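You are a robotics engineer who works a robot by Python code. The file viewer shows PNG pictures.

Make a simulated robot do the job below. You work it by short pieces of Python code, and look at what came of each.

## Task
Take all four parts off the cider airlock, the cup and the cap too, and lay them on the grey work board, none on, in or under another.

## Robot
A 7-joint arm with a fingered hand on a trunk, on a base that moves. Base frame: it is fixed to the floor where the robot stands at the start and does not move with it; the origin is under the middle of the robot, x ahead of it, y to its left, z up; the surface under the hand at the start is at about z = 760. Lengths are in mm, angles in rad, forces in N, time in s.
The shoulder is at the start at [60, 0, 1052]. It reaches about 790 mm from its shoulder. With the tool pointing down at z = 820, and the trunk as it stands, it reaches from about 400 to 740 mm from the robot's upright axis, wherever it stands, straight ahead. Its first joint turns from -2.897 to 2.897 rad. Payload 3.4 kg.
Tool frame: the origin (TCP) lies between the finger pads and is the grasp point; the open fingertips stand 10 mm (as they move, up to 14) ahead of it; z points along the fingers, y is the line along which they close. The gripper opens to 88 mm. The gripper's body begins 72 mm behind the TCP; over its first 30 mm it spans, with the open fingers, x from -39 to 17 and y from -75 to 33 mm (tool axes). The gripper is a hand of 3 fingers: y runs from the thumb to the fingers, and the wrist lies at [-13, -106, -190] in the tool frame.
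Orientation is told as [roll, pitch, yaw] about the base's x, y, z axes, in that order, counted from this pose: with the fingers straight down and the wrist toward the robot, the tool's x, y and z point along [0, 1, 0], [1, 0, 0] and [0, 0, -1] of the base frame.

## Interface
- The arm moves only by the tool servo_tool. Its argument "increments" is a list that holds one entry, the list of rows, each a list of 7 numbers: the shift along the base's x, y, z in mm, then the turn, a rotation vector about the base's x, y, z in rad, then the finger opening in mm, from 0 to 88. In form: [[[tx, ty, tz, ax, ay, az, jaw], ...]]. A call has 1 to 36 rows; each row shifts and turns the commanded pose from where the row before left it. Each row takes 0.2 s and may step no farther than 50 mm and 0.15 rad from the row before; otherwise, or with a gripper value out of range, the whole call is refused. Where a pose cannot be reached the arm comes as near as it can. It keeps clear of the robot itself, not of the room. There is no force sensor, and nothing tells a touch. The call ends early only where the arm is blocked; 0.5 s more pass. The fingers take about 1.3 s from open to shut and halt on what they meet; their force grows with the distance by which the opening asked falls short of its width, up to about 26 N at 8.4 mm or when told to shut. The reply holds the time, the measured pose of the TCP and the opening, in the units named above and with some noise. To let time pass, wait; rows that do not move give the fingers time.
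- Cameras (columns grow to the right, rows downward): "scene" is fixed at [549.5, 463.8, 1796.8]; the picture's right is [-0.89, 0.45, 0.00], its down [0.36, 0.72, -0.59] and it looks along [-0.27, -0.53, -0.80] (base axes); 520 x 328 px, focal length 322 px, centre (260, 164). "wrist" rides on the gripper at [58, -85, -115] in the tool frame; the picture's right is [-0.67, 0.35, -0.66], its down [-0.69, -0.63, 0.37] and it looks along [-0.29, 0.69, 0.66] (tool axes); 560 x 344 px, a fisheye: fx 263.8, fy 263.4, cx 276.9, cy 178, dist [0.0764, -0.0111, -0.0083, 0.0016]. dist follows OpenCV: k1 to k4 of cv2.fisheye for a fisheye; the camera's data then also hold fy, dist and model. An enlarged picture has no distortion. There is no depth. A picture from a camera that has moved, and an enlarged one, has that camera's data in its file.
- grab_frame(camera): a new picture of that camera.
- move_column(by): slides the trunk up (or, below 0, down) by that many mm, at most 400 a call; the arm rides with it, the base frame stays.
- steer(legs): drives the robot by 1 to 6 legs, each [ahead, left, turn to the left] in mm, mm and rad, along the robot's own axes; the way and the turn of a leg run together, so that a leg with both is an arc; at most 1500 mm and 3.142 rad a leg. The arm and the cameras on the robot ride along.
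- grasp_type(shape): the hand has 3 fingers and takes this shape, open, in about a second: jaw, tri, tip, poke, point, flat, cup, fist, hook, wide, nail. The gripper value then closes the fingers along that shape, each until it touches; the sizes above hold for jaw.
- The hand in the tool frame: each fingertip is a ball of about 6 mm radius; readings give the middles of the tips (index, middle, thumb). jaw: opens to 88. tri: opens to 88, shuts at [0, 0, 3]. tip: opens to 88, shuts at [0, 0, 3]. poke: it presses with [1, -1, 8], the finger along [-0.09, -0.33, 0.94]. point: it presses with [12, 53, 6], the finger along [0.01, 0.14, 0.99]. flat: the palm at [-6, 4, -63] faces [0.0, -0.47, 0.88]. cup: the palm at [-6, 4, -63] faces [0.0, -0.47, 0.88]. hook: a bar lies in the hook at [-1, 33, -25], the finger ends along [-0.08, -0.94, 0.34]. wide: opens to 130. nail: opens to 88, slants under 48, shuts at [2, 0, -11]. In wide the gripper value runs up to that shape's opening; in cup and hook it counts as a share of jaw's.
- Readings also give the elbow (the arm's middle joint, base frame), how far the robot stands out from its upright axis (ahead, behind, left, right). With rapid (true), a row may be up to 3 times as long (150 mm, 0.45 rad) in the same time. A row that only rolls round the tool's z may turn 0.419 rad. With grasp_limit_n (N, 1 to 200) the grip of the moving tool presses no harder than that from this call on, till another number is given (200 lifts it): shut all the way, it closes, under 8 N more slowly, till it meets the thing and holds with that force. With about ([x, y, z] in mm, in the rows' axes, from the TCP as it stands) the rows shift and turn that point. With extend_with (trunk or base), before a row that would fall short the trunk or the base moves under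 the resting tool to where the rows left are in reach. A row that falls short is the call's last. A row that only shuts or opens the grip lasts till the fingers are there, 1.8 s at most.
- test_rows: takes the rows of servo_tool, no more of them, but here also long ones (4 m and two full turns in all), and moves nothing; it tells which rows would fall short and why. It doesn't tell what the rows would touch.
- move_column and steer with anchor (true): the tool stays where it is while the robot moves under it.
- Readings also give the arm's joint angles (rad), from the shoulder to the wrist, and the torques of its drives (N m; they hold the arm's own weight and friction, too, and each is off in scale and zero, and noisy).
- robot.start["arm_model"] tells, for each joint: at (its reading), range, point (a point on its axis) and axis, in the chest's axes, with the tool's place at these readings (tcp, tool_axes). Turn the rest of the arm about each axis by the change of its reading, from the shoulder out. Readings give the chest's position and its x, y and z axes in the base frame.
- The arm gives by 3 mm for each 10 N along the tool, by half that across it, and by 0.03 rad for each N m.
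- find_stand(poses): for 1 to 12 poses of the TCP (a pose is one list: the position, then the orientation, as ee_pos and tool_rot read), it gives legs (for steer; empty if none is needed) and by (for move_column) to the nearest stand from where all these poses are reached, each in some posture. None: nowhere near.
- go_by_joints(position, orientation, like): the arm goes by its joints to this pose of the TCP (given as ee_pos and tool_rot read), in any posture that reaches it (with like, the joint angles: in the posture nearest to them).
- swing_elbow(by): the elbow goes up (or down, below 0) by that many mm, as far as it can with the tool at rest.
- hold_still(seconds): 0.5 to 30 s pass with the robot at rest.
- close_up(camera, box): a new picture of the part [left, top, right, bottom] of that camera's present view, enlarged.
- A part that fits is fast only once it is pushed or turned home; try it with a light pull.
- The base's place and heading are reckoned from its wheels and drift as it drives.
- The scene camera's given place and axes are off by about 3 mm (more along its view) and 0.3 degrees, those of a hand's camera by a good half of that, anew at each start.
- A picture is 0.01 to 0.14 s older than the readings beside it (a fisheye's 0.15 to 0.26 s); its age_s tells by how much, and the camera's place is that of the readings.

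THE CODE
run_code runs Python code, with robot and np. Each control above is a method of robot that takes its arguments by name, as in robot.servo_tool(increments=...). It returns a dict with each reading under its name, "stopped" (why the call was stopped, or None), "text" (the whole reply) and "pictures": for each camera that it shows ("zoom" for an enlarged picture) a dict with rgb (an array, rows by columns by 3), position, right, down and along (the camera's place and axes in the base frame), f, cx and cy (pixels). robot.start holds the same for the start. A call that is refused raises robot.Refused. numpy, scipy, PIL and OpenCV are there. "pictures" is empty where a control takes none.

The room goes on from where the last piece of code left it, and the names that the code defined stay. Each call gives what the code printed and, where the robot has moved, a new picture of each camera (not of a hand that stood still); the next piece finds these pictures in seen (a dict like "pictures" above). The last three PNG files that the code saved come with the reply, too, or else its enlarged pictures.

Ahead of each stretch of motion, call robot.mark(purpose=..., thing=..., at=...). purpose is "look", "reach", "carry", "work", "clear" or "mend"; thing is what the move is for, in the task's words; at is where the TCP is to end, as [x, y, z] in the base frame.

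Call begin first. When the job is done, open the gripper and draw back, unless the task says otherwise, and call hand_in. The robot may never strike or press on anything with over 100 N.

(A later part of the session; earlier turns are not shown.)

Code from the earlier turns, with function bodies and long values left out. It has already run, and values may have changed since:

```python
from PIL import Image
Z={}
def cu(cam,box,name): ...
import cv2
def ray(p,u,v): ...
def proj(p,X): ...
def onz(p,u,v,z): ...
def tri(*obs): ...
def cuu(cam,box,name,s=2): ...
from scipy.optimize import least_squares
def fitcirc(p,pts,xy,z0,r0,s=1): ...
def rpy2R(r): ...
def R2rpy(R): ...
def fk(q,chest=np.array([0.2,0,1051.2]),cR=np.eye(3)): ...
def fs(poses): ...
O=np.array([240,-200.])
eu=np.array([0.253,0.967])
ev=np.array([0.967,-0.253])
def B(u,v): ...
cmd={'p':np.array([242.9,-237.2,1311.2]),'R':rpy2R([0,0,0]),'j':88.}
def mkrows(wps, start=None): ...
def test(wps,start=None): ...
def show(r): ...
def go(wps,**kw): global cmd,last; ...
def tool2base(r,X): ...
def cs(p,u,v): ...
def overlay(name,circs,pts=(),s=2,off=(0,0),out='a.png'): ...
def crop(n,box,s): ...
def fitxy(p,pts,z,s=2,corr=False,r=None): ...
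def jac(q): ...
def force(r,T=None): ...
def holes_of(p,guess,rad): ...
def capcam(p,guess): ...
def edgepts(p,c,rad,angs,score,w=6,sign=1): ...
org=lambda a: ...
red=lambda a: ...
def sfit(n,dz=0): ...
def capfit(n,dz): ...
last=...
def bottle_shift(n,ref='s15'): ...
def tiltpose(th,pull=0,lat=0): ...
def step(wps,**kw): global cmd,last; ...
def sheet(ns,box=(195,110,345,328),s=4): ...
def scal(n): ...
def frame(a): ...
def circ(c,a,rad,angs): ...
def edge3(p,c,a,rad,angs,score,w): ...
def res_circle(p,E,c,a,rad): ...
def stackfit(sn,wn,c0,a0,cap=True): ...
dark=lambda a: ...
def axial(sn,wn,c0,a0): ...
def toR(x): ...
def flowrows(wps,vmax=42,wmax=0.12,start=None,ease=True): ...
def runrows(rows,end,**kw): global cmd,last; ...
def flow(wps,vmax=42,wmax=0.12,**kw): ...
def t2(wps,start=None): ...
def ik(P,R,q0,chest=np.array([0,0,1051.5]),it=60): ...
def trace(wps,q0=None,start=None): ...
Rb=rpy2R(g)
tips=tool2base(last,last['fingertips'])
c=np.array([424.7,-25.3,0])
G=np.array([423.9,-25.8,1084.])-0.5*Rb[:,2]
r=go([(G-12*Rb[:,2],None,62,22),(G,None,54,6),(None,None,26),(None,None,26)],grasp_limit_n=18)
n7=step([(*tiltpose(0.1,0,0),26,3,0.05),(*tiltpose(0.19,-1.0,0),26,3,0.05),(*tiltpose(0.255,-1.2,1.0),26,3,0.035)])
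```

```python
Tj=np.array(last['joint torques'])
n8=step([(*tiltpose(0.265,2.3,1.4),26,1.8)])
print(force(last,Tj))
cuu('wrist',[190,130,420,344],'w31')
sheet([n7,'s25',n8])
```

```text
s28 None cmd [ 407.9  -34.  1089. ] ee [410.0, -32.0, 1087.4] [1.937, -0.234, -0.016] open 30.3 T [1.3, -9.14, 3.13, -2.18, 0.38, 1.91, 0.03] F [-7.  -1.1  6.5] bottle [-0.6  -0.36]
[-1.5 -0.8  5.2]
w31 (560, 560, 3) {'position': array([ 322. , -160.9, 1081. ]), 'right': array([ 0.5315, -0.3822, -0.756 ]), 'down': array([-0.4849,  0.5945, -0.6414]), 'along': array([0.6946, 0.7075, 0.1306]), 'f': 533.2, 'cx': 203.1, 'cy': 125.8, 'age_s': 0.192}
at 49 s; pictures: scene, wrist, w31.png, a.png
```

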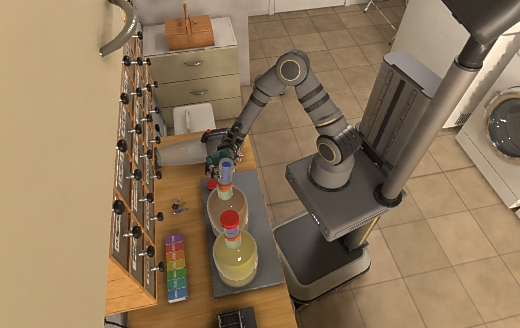

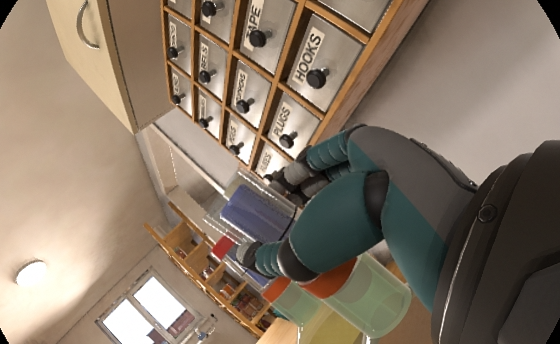

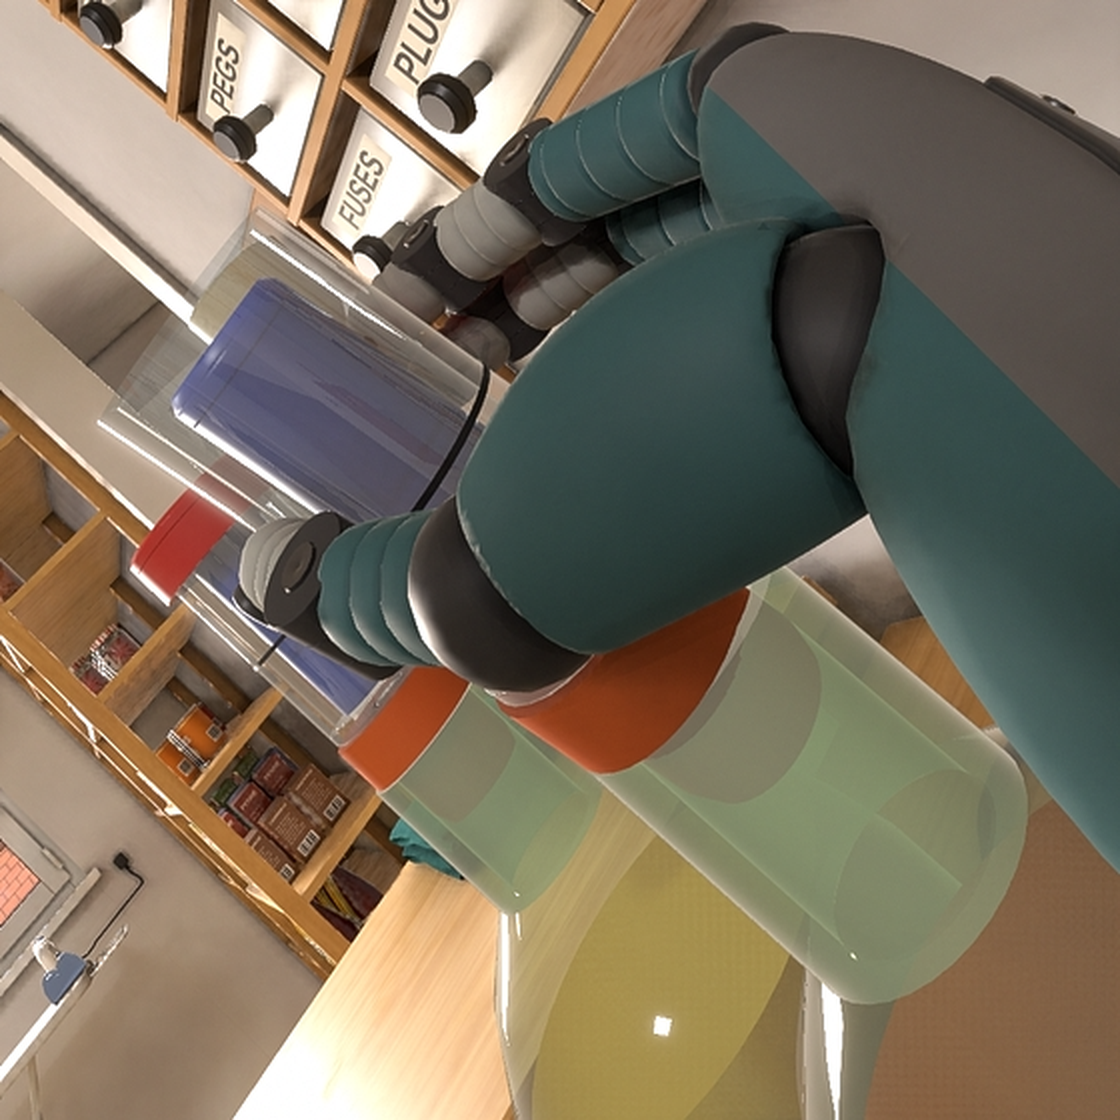

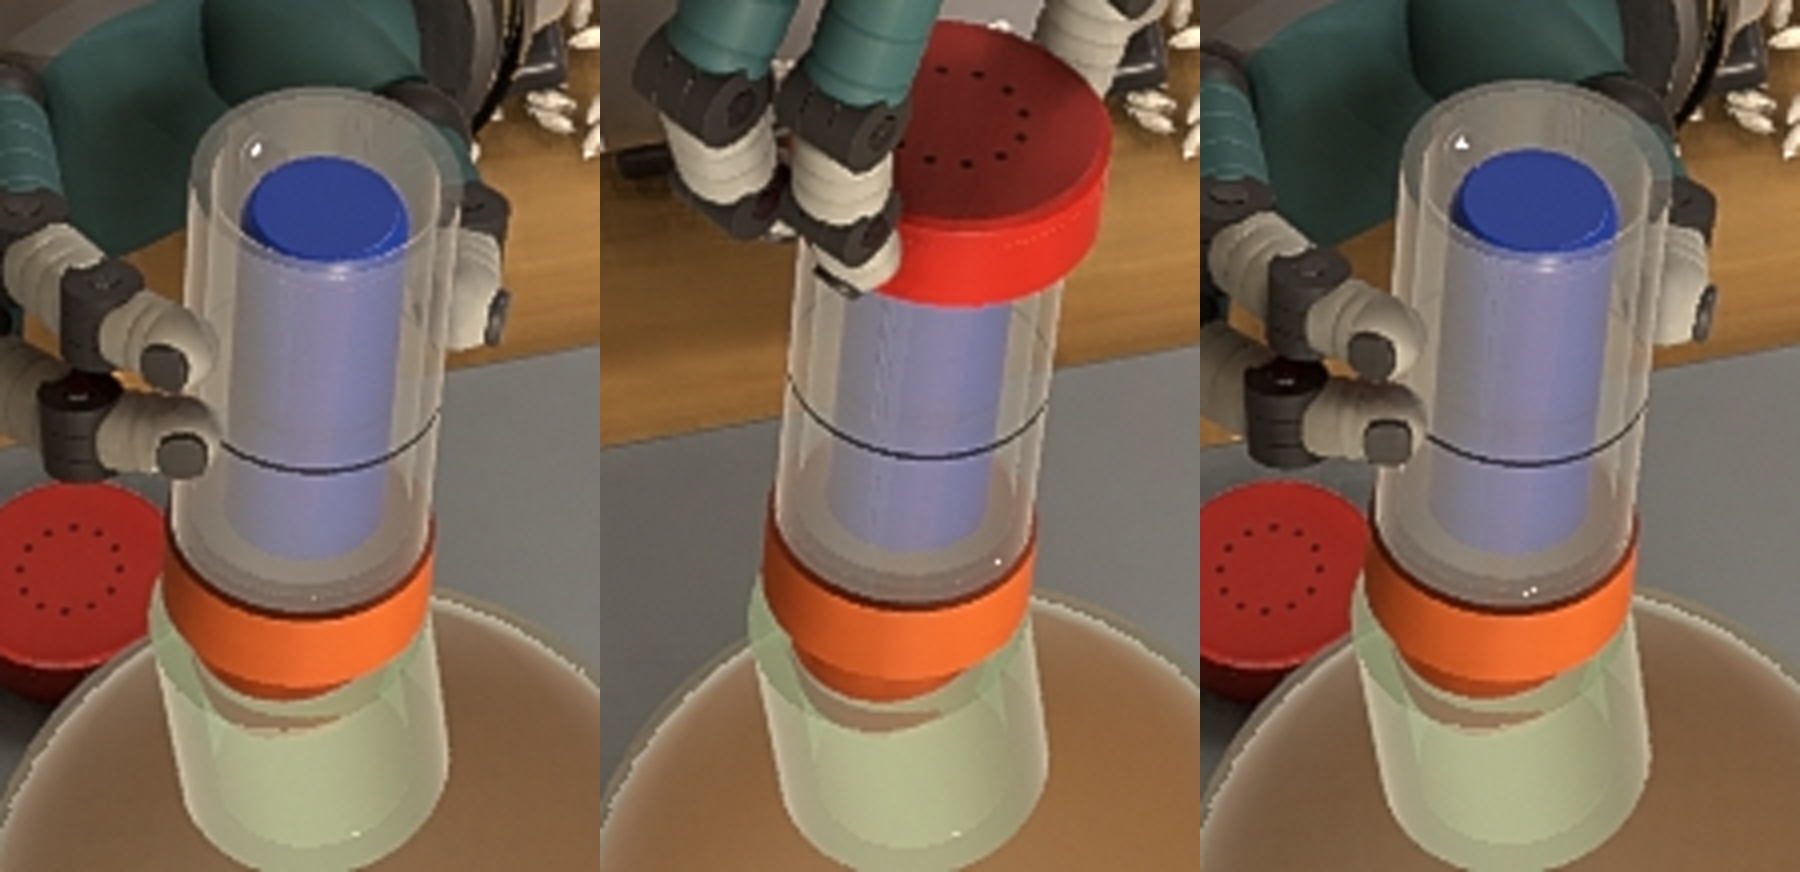

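```python
n9=step([(cmd['p']+[0,0,3.0],None,26,1.5)])
print(force(last,Tj))
cuu('wrist',[190,130,420,344],'w32')
sheet([n7,n8,n9])
```

```text
s29 None cmd [ 407.9  -34.  1092. ] ee [408.1, -33.4, 1089.9] [1.937, -0.234, -0.016] open 30.2 T [0.92, -9.22, 3.32, -2.87, 0.8, 1.63, 0.04] F [-3.5 -0.7  7.2] bottle [-0.14 -0.06]
[ 2.  -0.4  6. ]
w32 (560, 560, 3) {'position': array([ 321.6, -162.9, 1084.7]), 'right': array([ 0.532 , -0.3802, -0.7565]), 'down': array([-0.4845,  0.5961, -0.6403]), 'along': array([0.6944, 0.7072, 0.1329]), 'f': 533.2, 'cx': 203.1, 'cy': 125.8, 'age_s': 0.194}
at 50 s; pictures: scene, wrist, w32.png, a.png
```

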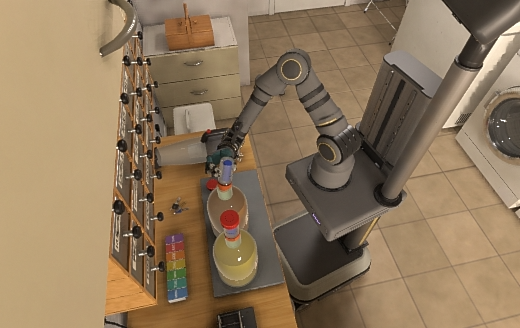

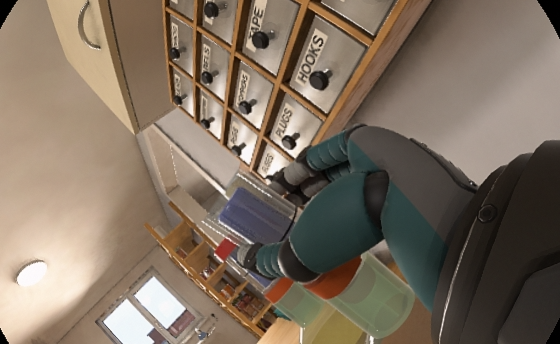

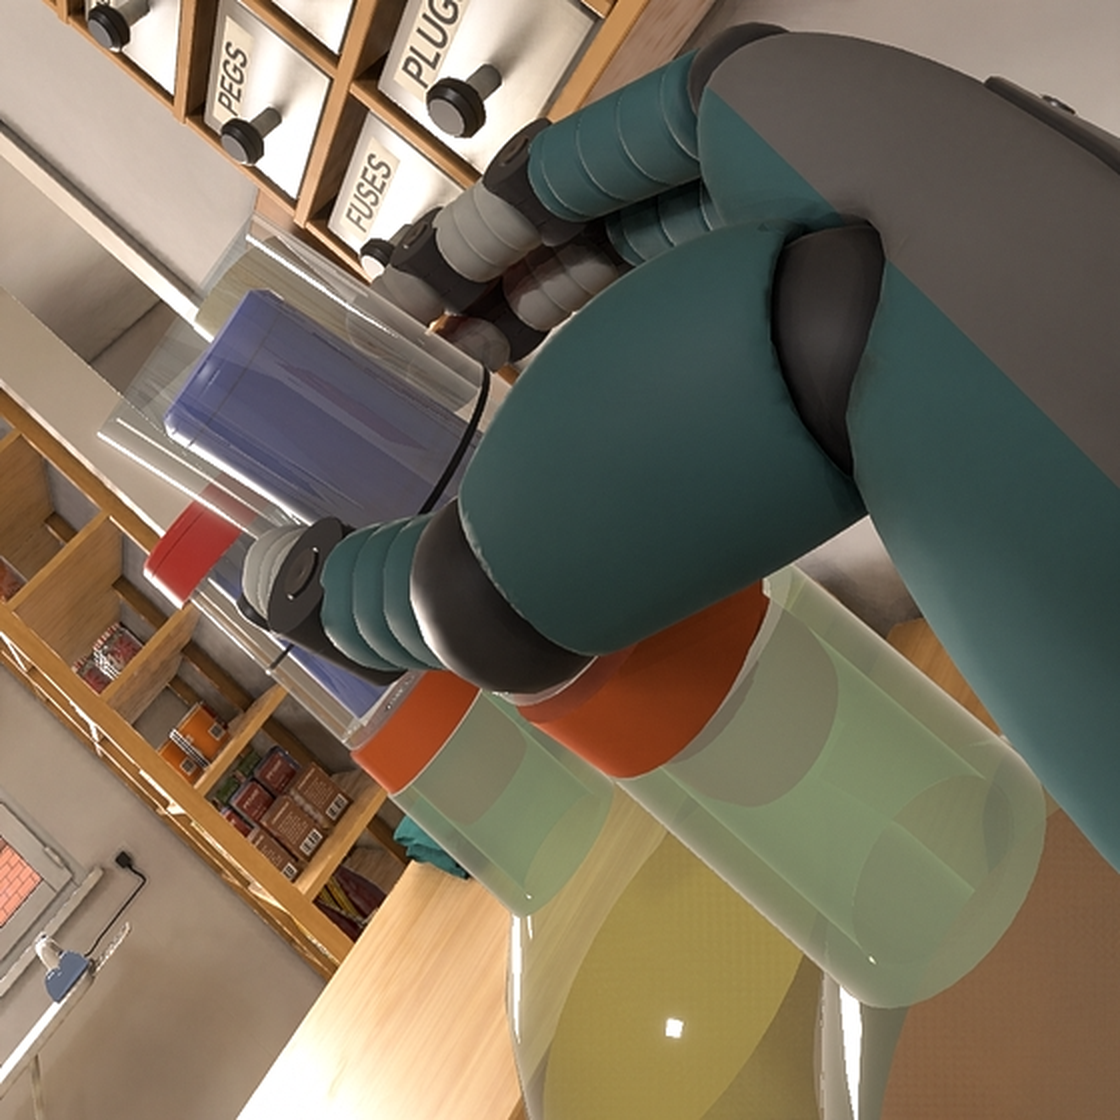

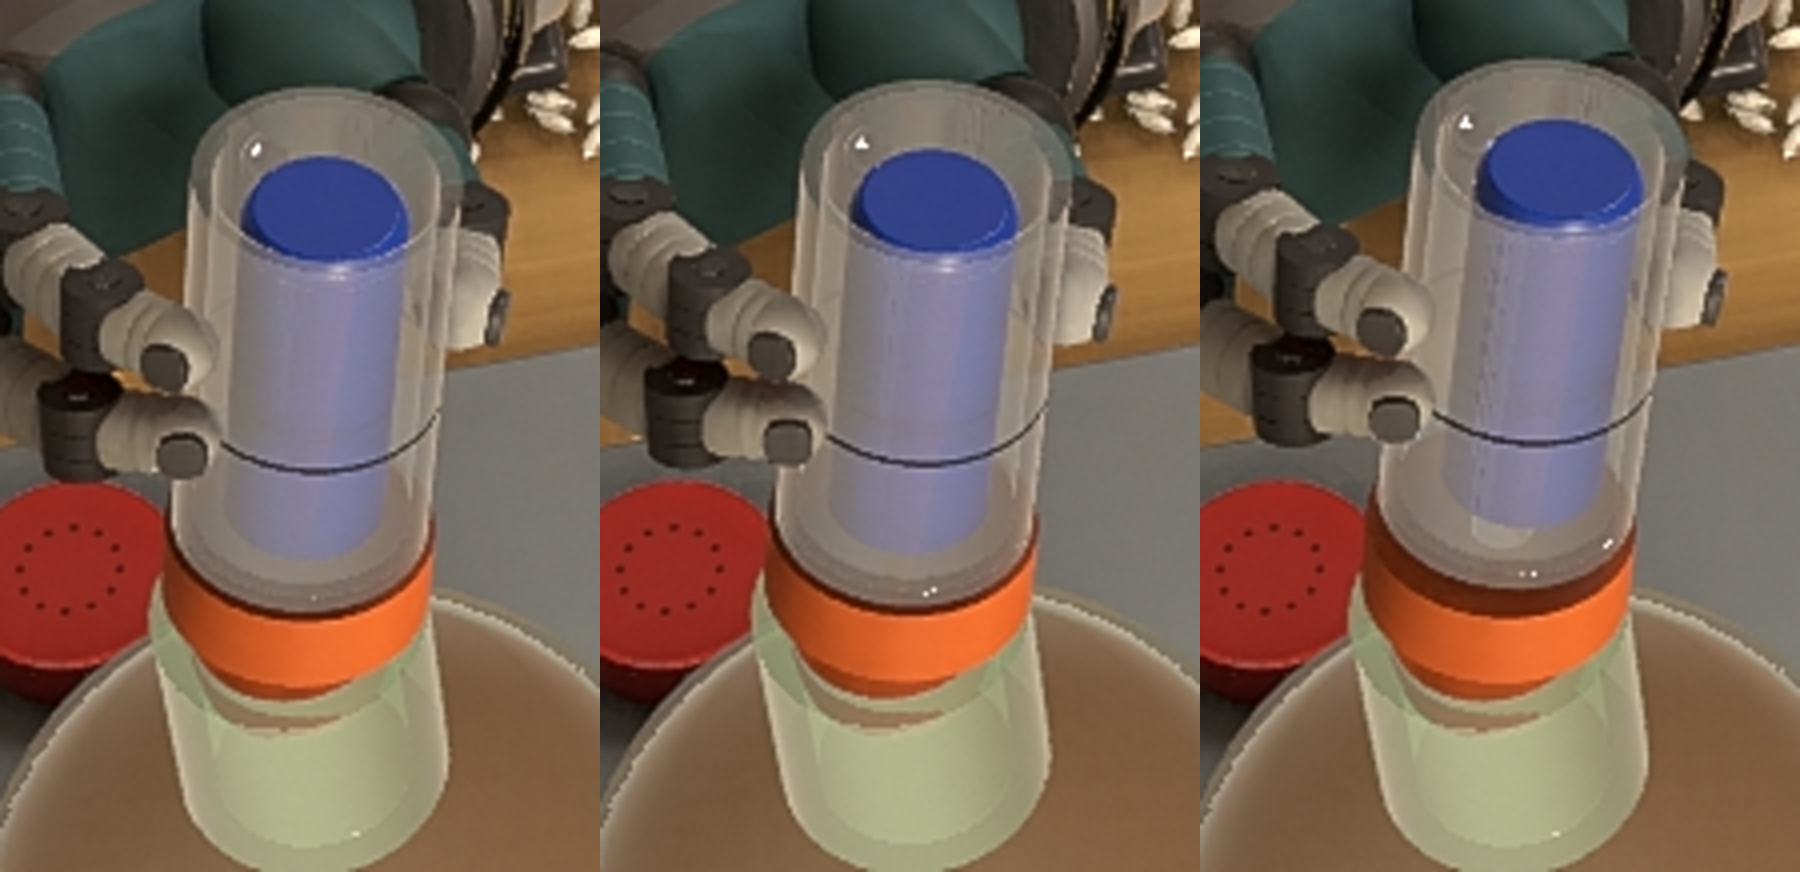

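```python
robot.mark(purpose='work',thing='body of the cider airlock',at=[float(x) for x in tiltpose(0,22)[0]])
n10=step([(*tiltpose(0.22,5.2,0.3),26,3,0.03),(*tiltpose(0.11,5.5,0),26,4,0.06),(*tiltpose(0.0,6,0),26,4,0.06),(*tiltpose(0.0,22,0),26,4)])
cuu('wrist',[190,130,420,344],'w33')
cuu('scene',[195,140,255,205],'s35',3)
```

```text
s30 None cmd [ 423.9  -26.3 1105.9] ee [424.4, -26.6, 1105.1] [1.824, -0.002, -0.001] open 30.7 T [-0.07, -7.58, 2.1, -3.47, 0.56, 0.63, -0.02] F [1.  0.2 1.4] bottle [-0.07 -0.06]
w33 (560, 560, 3) {'position': array([ 340.1, -153.6, 1134. ]), 'right': array([ 0.3504, -0.4662, -0.8124]), 'down': array([-0.6291,  0.5254, -0.5728]), 'along': array([ 0.6939,  0.7118, -0.1092]), 'f': 533.2, 'cx': 203.1, 'cy': 125.8, 'age_s': 0.181}
s35 (328, 520, 3) {'position': array([ 549.5,  463.8, 1796.8]), 'right': array([-0.8938,  0.4485,  0.    ]), 'down': array([ 0.361 ,  0.7193, -0.5936]), 'along': array([-0.2663, -0.5306, -0.8047]), 'f': 1626.6, 'cx': 436.6, 'cy': 121.1, 'age_s': 0.073}
at 53 s; pictures: scene, wrist, w33.png, s35.png
```

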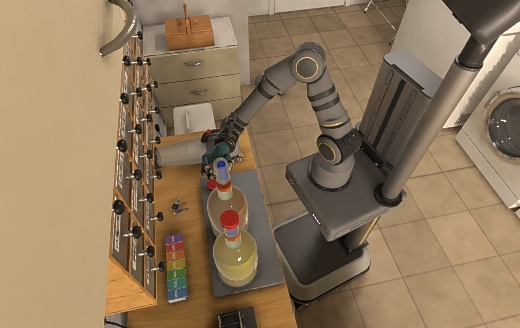

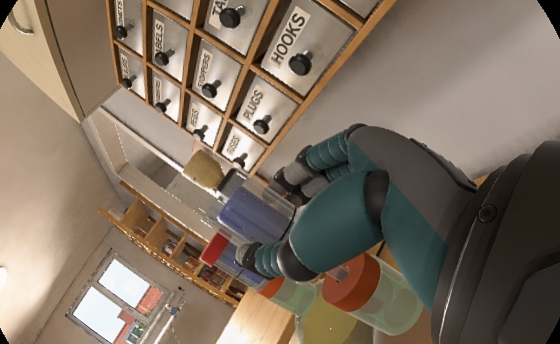

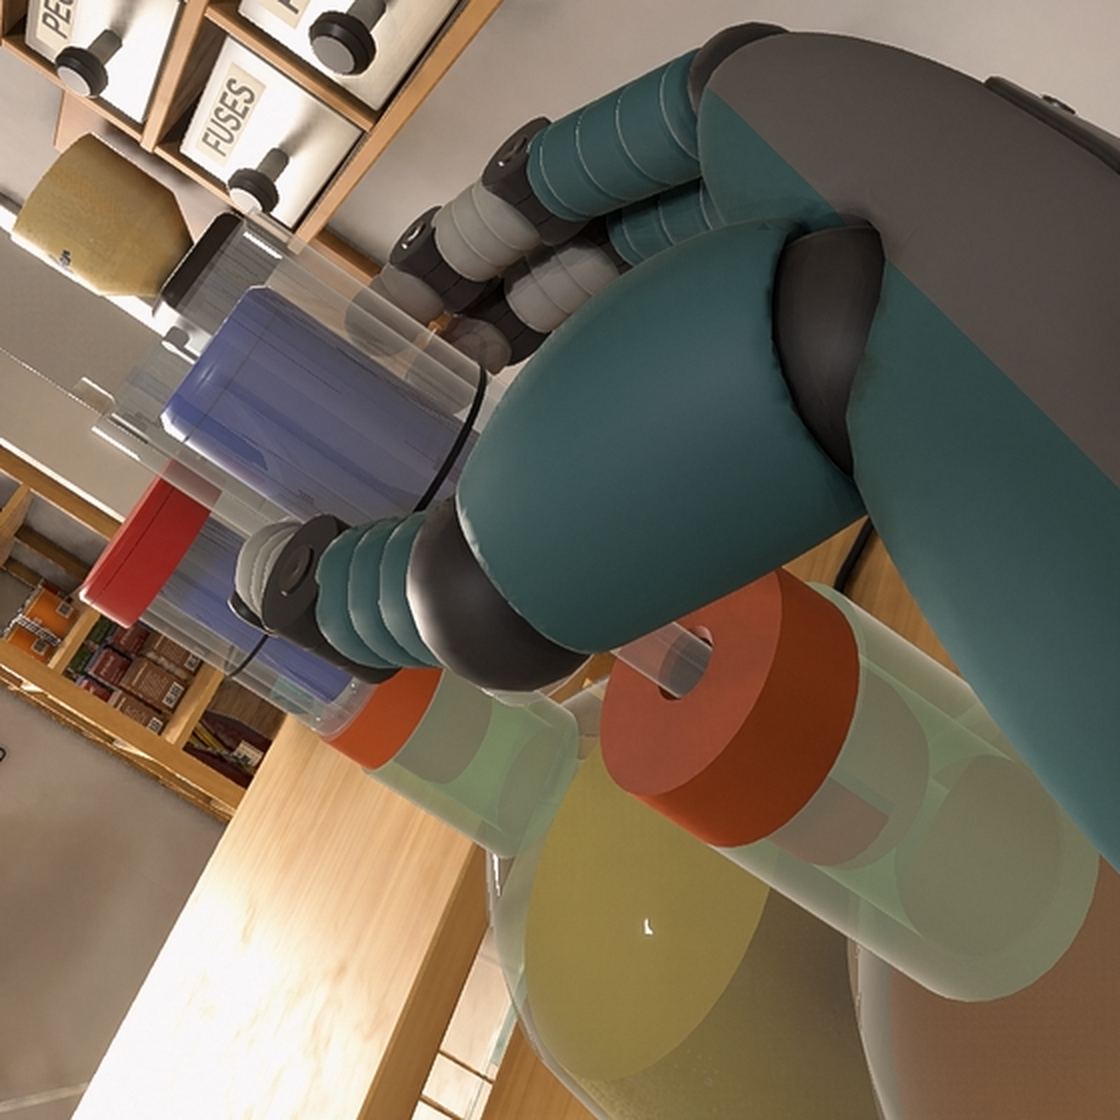

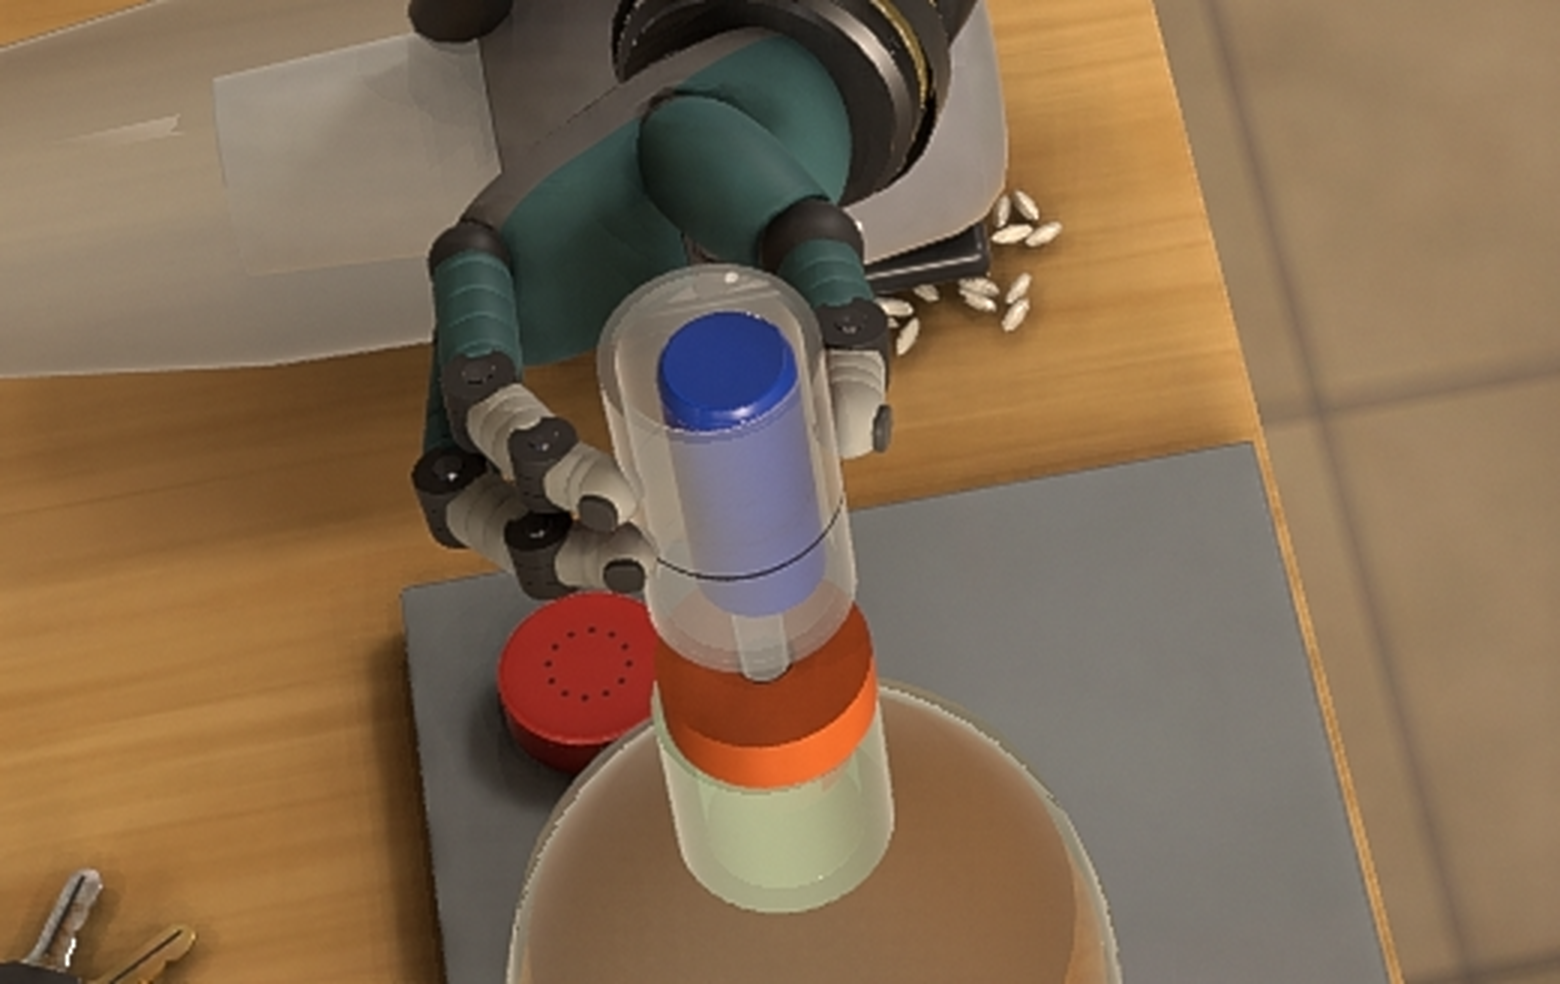

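```python
ps=scal('s35');pw=Z['w33']
fillS=np.array([(660,560),(690,574),(730,578),(780,568),(820,540),(843,500)])/3
rimS=np.array([(598,355),(610,312),(650,277),(705,264),(765,277),(808,312)])/3
fillW=np.array([(483,372),(480,405),(466,440),(445,478),(420,508)])/2
def f(x):
    a=np.array([x[3],x[4],1]);a/=np.linalg.norm(a)
    return np.r_[res_circle(ps,fillS,x[:3],a,19.3),res_circle(ps,rimS,x[:3]+38.5*a,a,19.3),[np.min(np.linalg.norm(proj(pw,circ(x[:3],a,19.4,np.linspace(0,6.283,1500)))-e,axis=1))*0.25 for e in fillW]]
q=least_squares(f,[425,-26,1098,0,0],diff_step=1e-4,x_scale=[1,1,1,.02,.02]);print(q.x.round(3),np.abs(q.fun).max())
a=np.array([q.x[3],q.x[4],1]);a/=np.linalg.norm(a)
def overlay3(p,circs,out='a.png',s=2):
    im=cv2.resize(np.ascontiguousarray(p['rgb']),None,fx=s,fy=s,interpolation=cv2.INTER_CUBIC)
    for c,a_,rad in circs:
        U=(proj(p,circ(c,a_,rad,np.linspace(0,6.283,73)))+0.5)*s
        cv2.polylines(im,[U.round().astype(np.int32)],True,(0,255,0),1,cv2.LINE_AA)
    Image.fromarray(im).save(out)
cc=q.x[:3]
Cs=[(cc,a,19.3),(cc+38.5*a,a,19.3),(cc-31*a,a,19.3),(cc-52*a,a,4.5)]
overlay3(pw,Cs,'a.png');overlay3(ps,Cs,'b.png',3)
Rn=rpy2R(last['tool_rot']);print('in tool: fill centre',Rn.T@(cc-np.array(last['ee_pos'])),'axis',Rn.T@a)
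```

```text
[ 4.248270e+02 -2.641900e+01  1.098567e+03  1.900000e-02  6.000000e-03] 0.9357700831531339
in tool: fill centre [-6.37066125  0.41367429 -1.46083574] axis [0.96635931 0.02053642 0.2563746 ]
at 53 s; pictures: a.png, b.png
```

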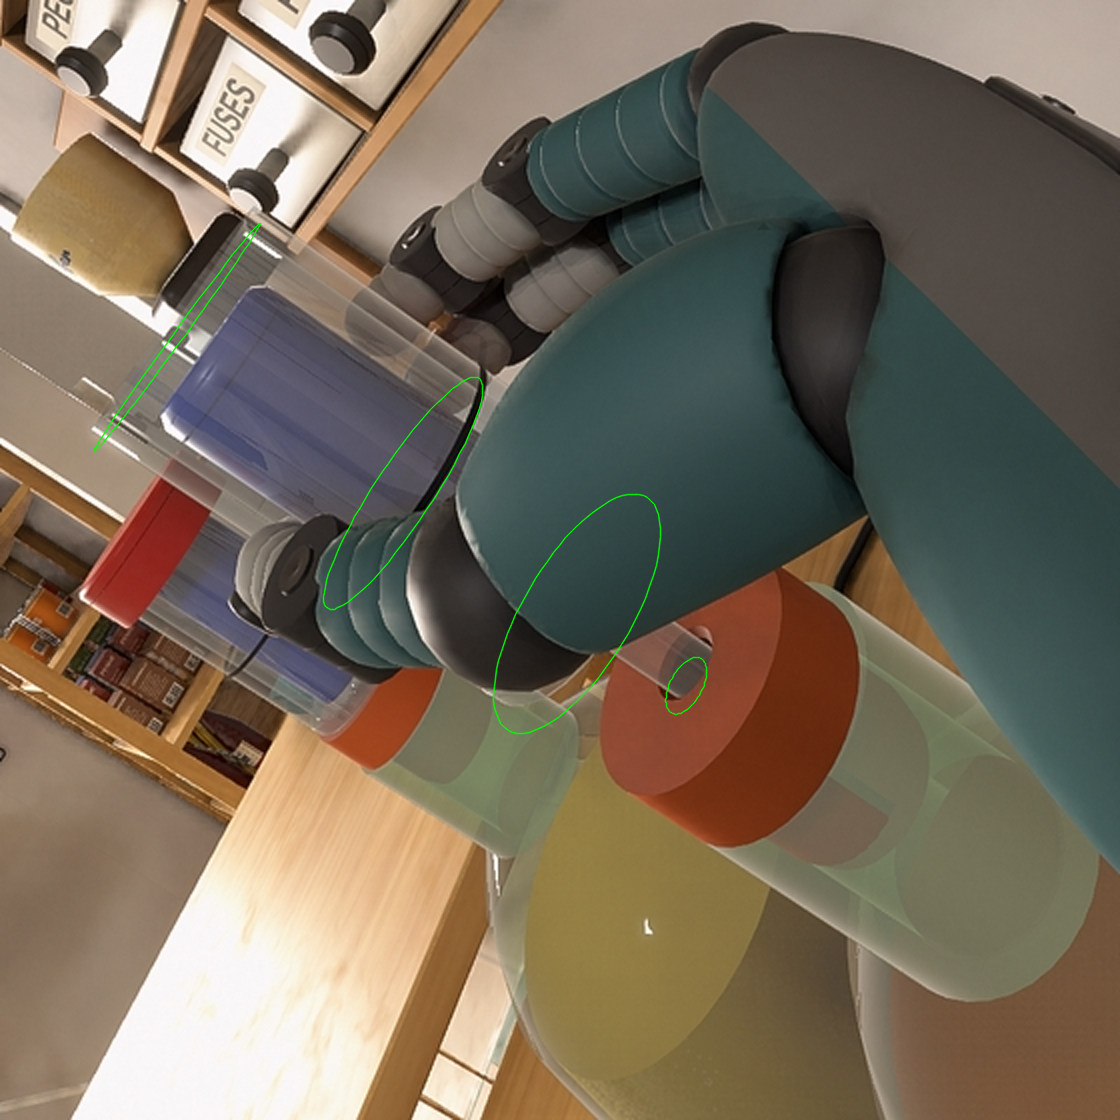

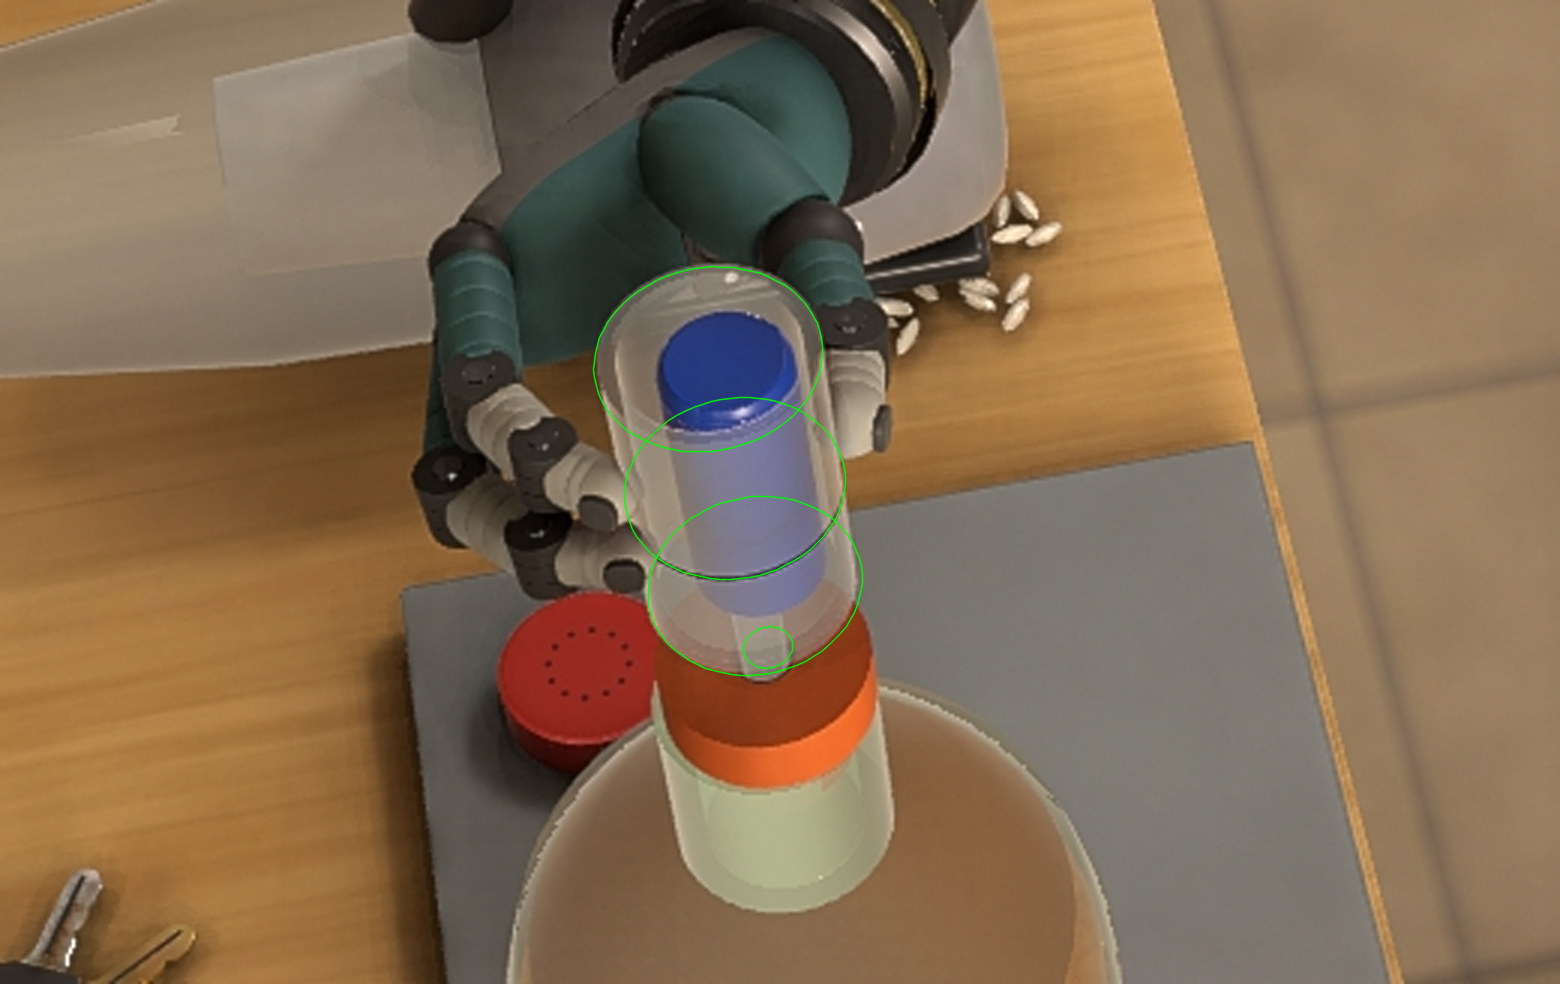

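```python
ZB=776.
a_t=np.array([0.966,0.012,0.257]);a_t/=np.linalg.norm(a_t);fill_t=np.array([-6.4,1.2,-1.5]);rim_t=fill_t+38.5*a_t
def pourpose(u,v,gap,phi,yaw=1.31):
    R=rpy2R([0.26-phi,0,yaw]);a=R@a_t;dn=np.array([0,0,-1.])+a*a[2];dn/=np.linalg.norm(dn)
    lip=R@rim_t+19.3*dn
    return np.array([*B(u,v),ZB+gap])-lip,R
def uvz(X): X=np.atleast_2d(X);return np.c_[(X[:,:2]-O)@eu,(X[:,:2]-O)@ev,X[:,2]]
def boxd(Q_,lo,hi): return np.linalg.norm(np.maximum(0,np.maximum(np.array(lo)-Q_,Q_-np.array(hi))),axis=1)
def bottled(X,c,top):
    r=np.linalg.norm(X[:,:2]-c,axis=1);z=X[:,2]
    d1=np.hypot(np.maximum(r-30,0),np.maximum(z-952,0))-35
    d2=np.hypot(np.maximum(r-22,0),np.maximum(z-top,0))
    return np.minimum(d1,d2)
def handspheres(j,body=False):
    h=j/2+6
    S_=[([5,h,3],7),([-9,h,3],7),([0,-h,2],7),([7,h+14,-12],9),([-14,h+14,-12],9),([9,h+14,-28],10),([-16,h+14,-28],10),([8,30,-55],12),([-14,30,-55],12),([0,-h-4,-15],9),([0,-h-2,-35],12),([0,-35,-60],20),([-4,5,-75],24),([-7,-25,-95],30),([-10,-52,-120],32),([58,-85,-120],22),([30,-70,-130],12),([-12,-80,-155],36),([-13,-106,-190],48)]
    if body: S_+=[(fill_t+s*a_t,19.3) for s in(-25,-10,5,20,33)]+[(fill_t+s*a_t,5) for s in(-45,-63)]
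    return S_
def clear(pp,rr,j,body=False,q0=None,top=1047,extra={}):
    S_=handspheres(j,body);C_=np.array([s[0] for s in S_],float);rad=np.array([s[1] for s in S_])
    q=np.array(last['joint angles'] if q0 is None else q0);best={}
    for i,(p,R) in enumerate(zip(pp,rr)):
        q,e=ik(p,R,q);pts=fk(q)[2]
        X=np.vstack([p+C_@R.T]+[pts[3]+(pts[5]-pts[3])*t for t in(0,.25,.5,.75)]);rd=np.r_[rad,[55,48,45,45]];Q_=uvz(X)
        D={'cab':boxd(Q_,[-400,272,1095],[600,500,1600]),'vac':np.minimum(boxd(Q_,[-170,25,700],[-76,380,872]),boxd(Q_,[-130,40,700],[-95,200,914])),'cider':bottled(X,np.array([425.6,-24.8]),top),'perry':bottled(X,np.array([463,119.]),1122),'block':boxd(Q_,[85,137,700],[120,174,819]),'board':boxd(Q_,[-2,2,700],[440,220,776]),'cap':boxd(Q_,[18,153,700],[63,199,792])}
        for k,(lo,hi) in extra.items(): D[k]=boxd(Q_,lo,hi)
        for k,v in D.items():
            v=v-rd;m=int(np.argmin(v))
            if k not in best or v[m]<best[k][0]:best[k]=(round(float(v[m])),i,m)
    print(best,q.round(2));return q
UC=56
rowsA,endA=mkrows([(tiltpose(0,46)[0],None,26,8)])
wps=[([418,-70,1134],[1.7,0,0.05],26),([375,-140,1070],[1.15,0,0.4],26),([315,-160,940],[0.75,0,1.05],26),(*pourpose(UC,40,45,-0.28),26),(*pourpose(UC,40,20,-0.1),26)]
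rowsB,endB,(pp,rr)=flowrows(wps,start=endA)
qB=clear(pp,rr,31,True)
w2=[(*pourpose(UC,40,8,0.05),26),(*pourpose(UC,40,5,0.3),26),(*pourpose(UC,40,5,0.7),26),(*pourpose(UC,45,5,0.5),26),(*pourpose(UC,96,5,0.48),26)]
rowsC,endC,(pp,rr)=flowrows(w2,start=endB,vmax=15)
clear(pp,rr,31,True,qB)
print(len(rowsA+rowsB),robot.test_rows(increments=[rowsA+rowsB])['text']);print(t2([(endA['p'],None,26)]+wps+w2))
```

```text
{'cab': (59, 15, 18), 'vac': (34, 19, 18), 'cider': (8, 0, 25), 'perry': (109, 0, 21), 'block': (24, 18, 19), 'board': (14, 20, 19), 'cap': (10, 19, 25)} [ 1.21  0.89  0.58  1.69  0.01  1.23 -1.88]
{'cab': (114, 0, 18), 'vac': (35, 0, 18), 'cider': (52, 14, 6), 'perry': (200, 14, 6), 'block': (5, 14, 4), 'board': (4, 8, 23), 'cap': (12, 1, 25)} [ 1.52  0.79  0.79  1.99  0.16  0.77 -2.36]
23 every row is in reach
fingertips at the last pose, as now bent (base frame): [[326.0, -143.0, 811.0], [339.0, -147.0, 806.0], [319.0, -187.0, 809.0]]
every row is in reach
at 53 s; pictures: scene, wrist
```

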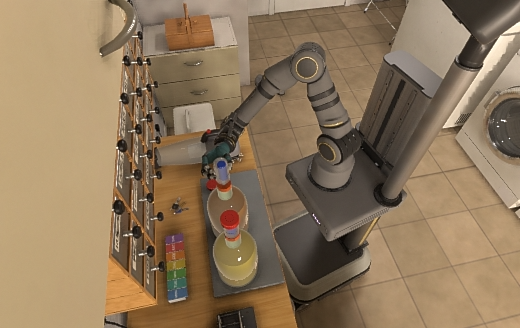

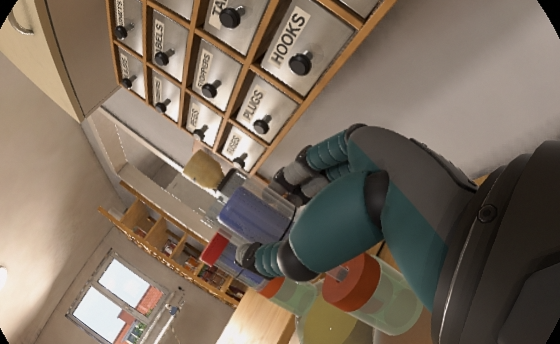

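```python
UC=52
wps=[([418,-70,1136],[1.7,0,0.05],26),([375,-140,1070],[1.15,0,0.4],26),([315,-160,940],[0.75,0,1.05],26),(*pourpose(UC,40,45,-0.28),26),(*pourpose(UC,40,18,-0.08),26)]
rowsB,endB,_=flowrows(wps,start=endA)
robot.mark(purpose='carry',thing='body and cup of the cider airlock',at=[float(x) for x in endB['p']])
r=runrows(rowsA+rowsB,endB)
cuu('scene',[205,150,265,205],'s36',3)
cuu('wrist',[150,110,420,344],'w34')
```

```text
time 57.8
stopped None
ee_pos [323.9, -170.1, 811.5]
tool_rot [0.339, 0.0, 1.311]
opening 30.6
fingertips [[4.9, 22.0, 2.5], [-9.4, 21.8, 3.1], [0.3, -21.4, 3.3]]
joint angles [1.215, 0.888, 0.574, 1.702, 0.014, 1.218, -1.902]
joint torques [0.51, -11.03, 3.0, -2.72, 0.27, 0.42, -0.05]
elbow [153.2, -198.6, 1194.3]
chest position [-1.3, -0.7, 1052.1]
s36 (328, 520, 3) {'position': array([ 549.5,  463.8, 1796.8]), 'right': array([-0.8938,  0.4485,  0.    ]), 'down': array([ 0.361 ,  0.7193, -0.5936]), 'along': array([-0.2663, -0.5306, -0.8047]), 'f': 1922.3, 'cx': 409.1, 'cy': 83.5, 'age_s': 0.082}
w34 (560, 560, 3) {'position': array([ 286.3, -248.6,  940.2]), 'right': array([0.9101, 0.1194, 0.3969]), 'down': array([ 0.3471, -0.7426, -0.5728]), 'along': array([ 0.2263,  0.659 , -0.7173]), 'f': 448.4, 'cx': 259.8, 'cy': 169.6, 'age_s': 0.19}
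at 58 s; pictures: scene, wrist, s36.png, w34.png
```

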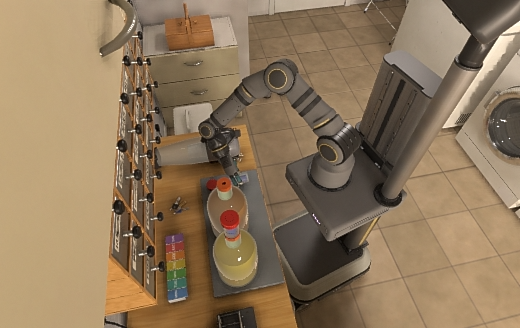

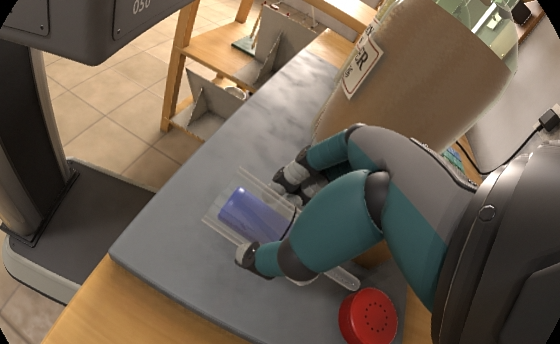

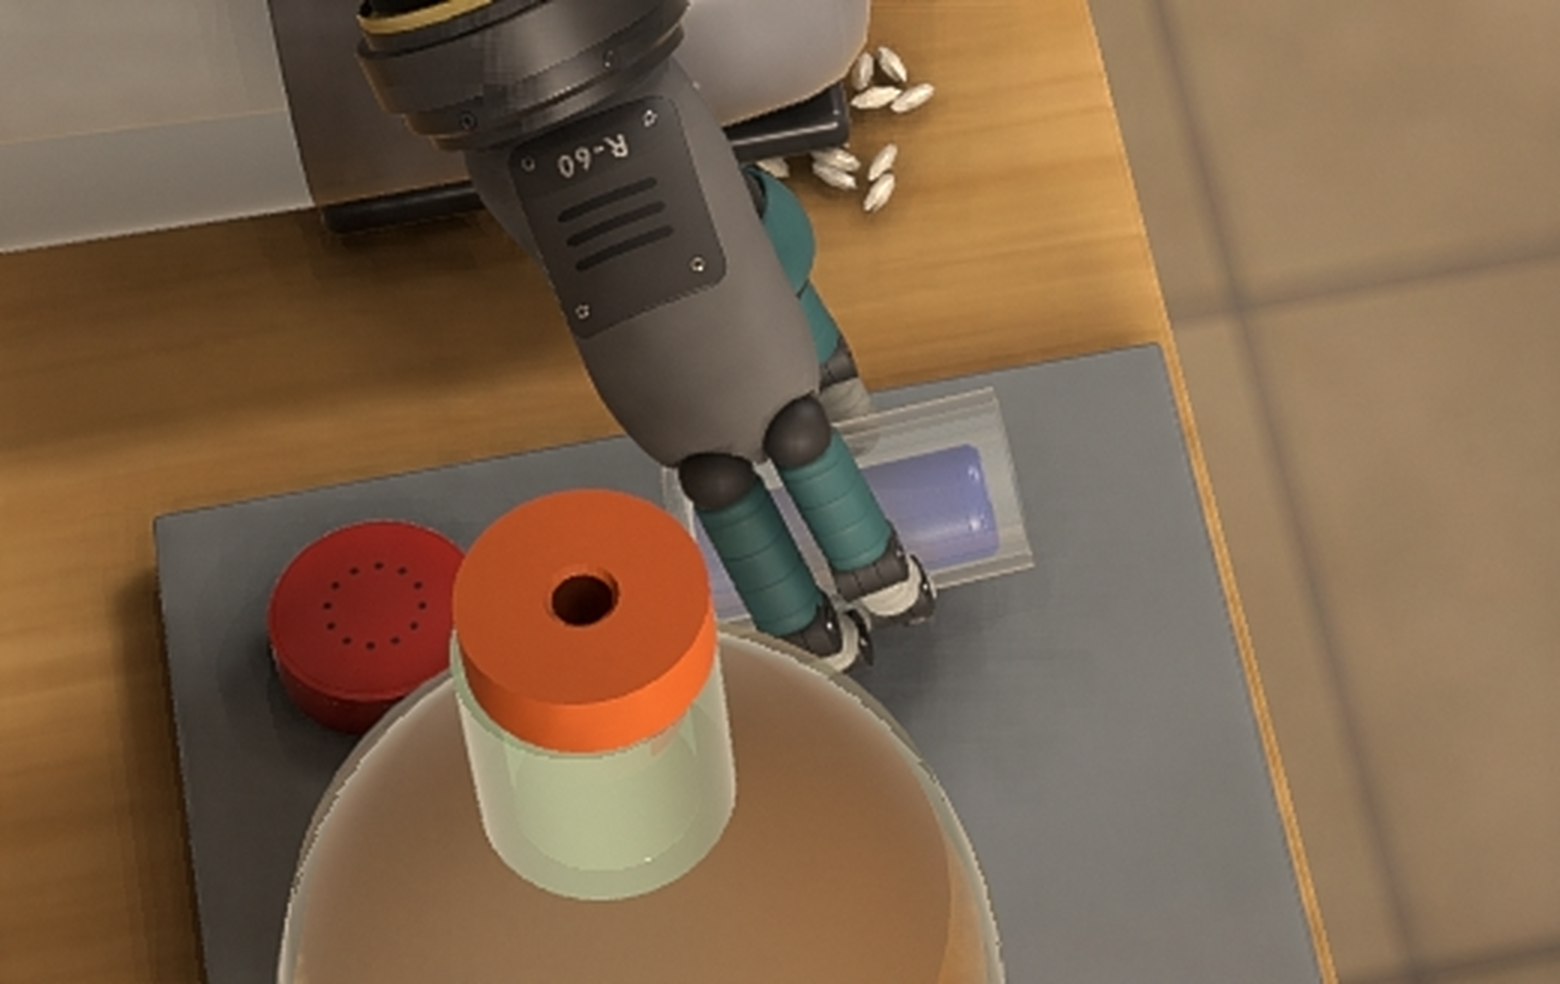

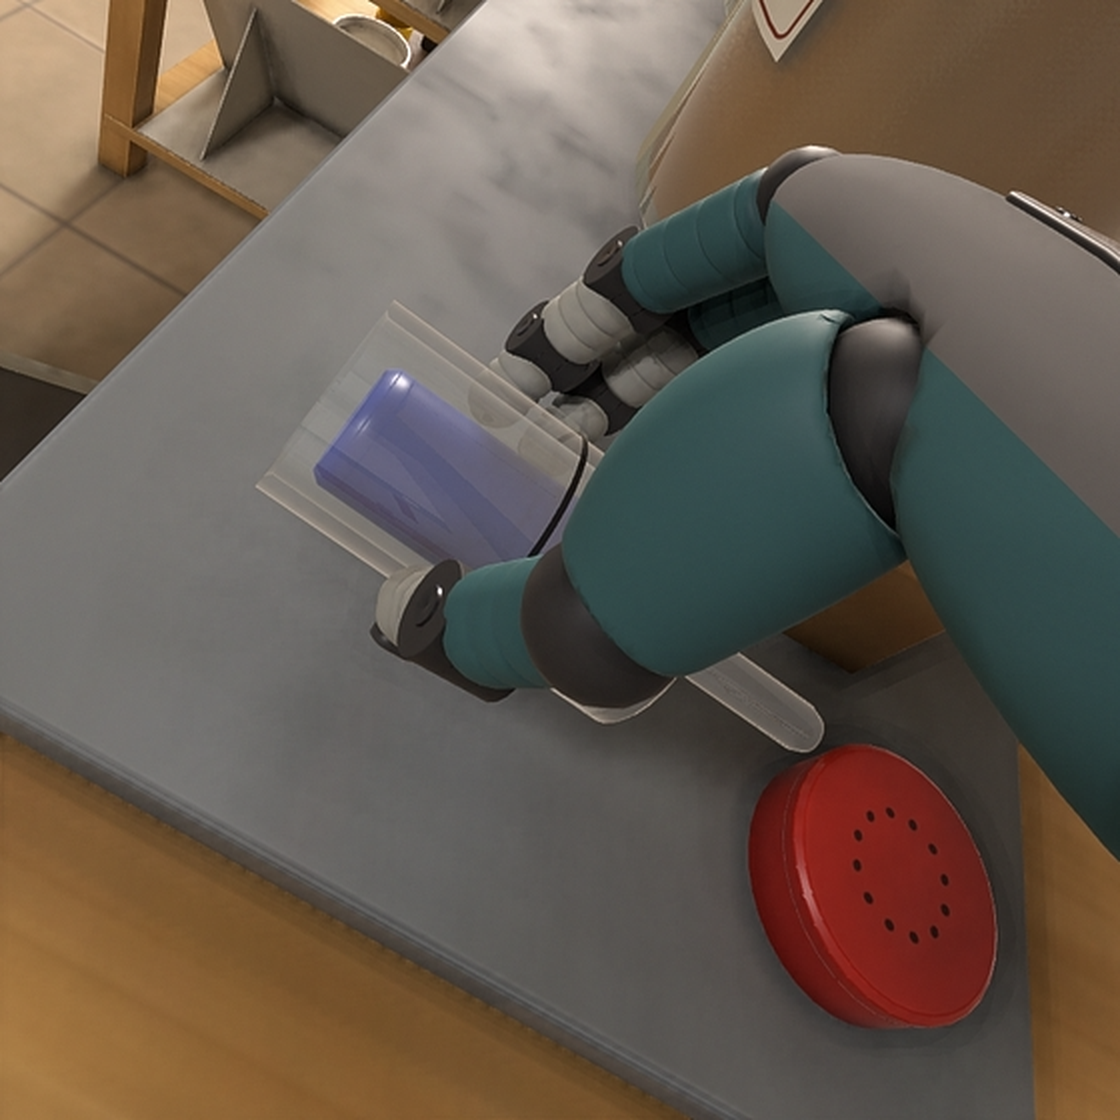

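```python
w2=[(*pourpose(UC,40,9,0.08),26),(*pourpose(UC,40,5.5,0.25),26),(*pourpose(UC,40,5,0.45),26),(*pourpose(UC,40,5,0.62),26)]
robot.mark(purpose='work',thing='cup of the cider airlock',at=[float(x) for x in w2[-1][0]])
r=flow(w2,vmax=12,wmax=0.08)
cuu('scene',[215,155,270,205],'s37',3)
cuu('wrist',[130,120,330,300],'w35')
```

```text
time 60.5
stopped None
ee_pos [306.5, -165.8, 816.4]
tool_rot [-0.365, 0.0, 1.31]
opening 30.6
fingertips [[4.9, 22.0, 2.5], [-9.4, 21.8, 3.1], [-1.0, -22.0, 2.0]]
joint angles [1.895, 0.745, 0.937, 2.267, 0.173, 0.653, -2.613]
joint torques [0.16, -6.64, 3.19, -1.85, 0.32, 0.29, -0.01]
elbow [24.9, -188.3, 1230.6]
chest position [-1.7, -0.6, 1051.6]
s37 (328, 520, 3) {'position': array([ 549.5,  463.8, 1796.8]), 'right': array([-0.8938,  0.4485,  0.    ]), 'down': array([ 0.361 ,  0.7193, -0.5936]), 'along': array([-0.2663, -0.5306, -0.8047]), 'f': 2114.6, 'cx': 374.8, 'cy': 59.0, 'age_s': 0.087}
w35 (560, 560, 3) {'position': array([ 191.2, -223.4,  904.2]), 'right': array([0.4678, 0.2354, 0.8519]), 'down': array([ 0.5844, -0.8055, -0.0983]), 'along': array([ 0.6631,  0.5438, -0.5144]), 'f': 647.9, 'cx': 419.9, 'cy': 183.9, 'age_s': 0.195}
at 60 s; pictures: scene, wrist, s37.png, w35.png
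```

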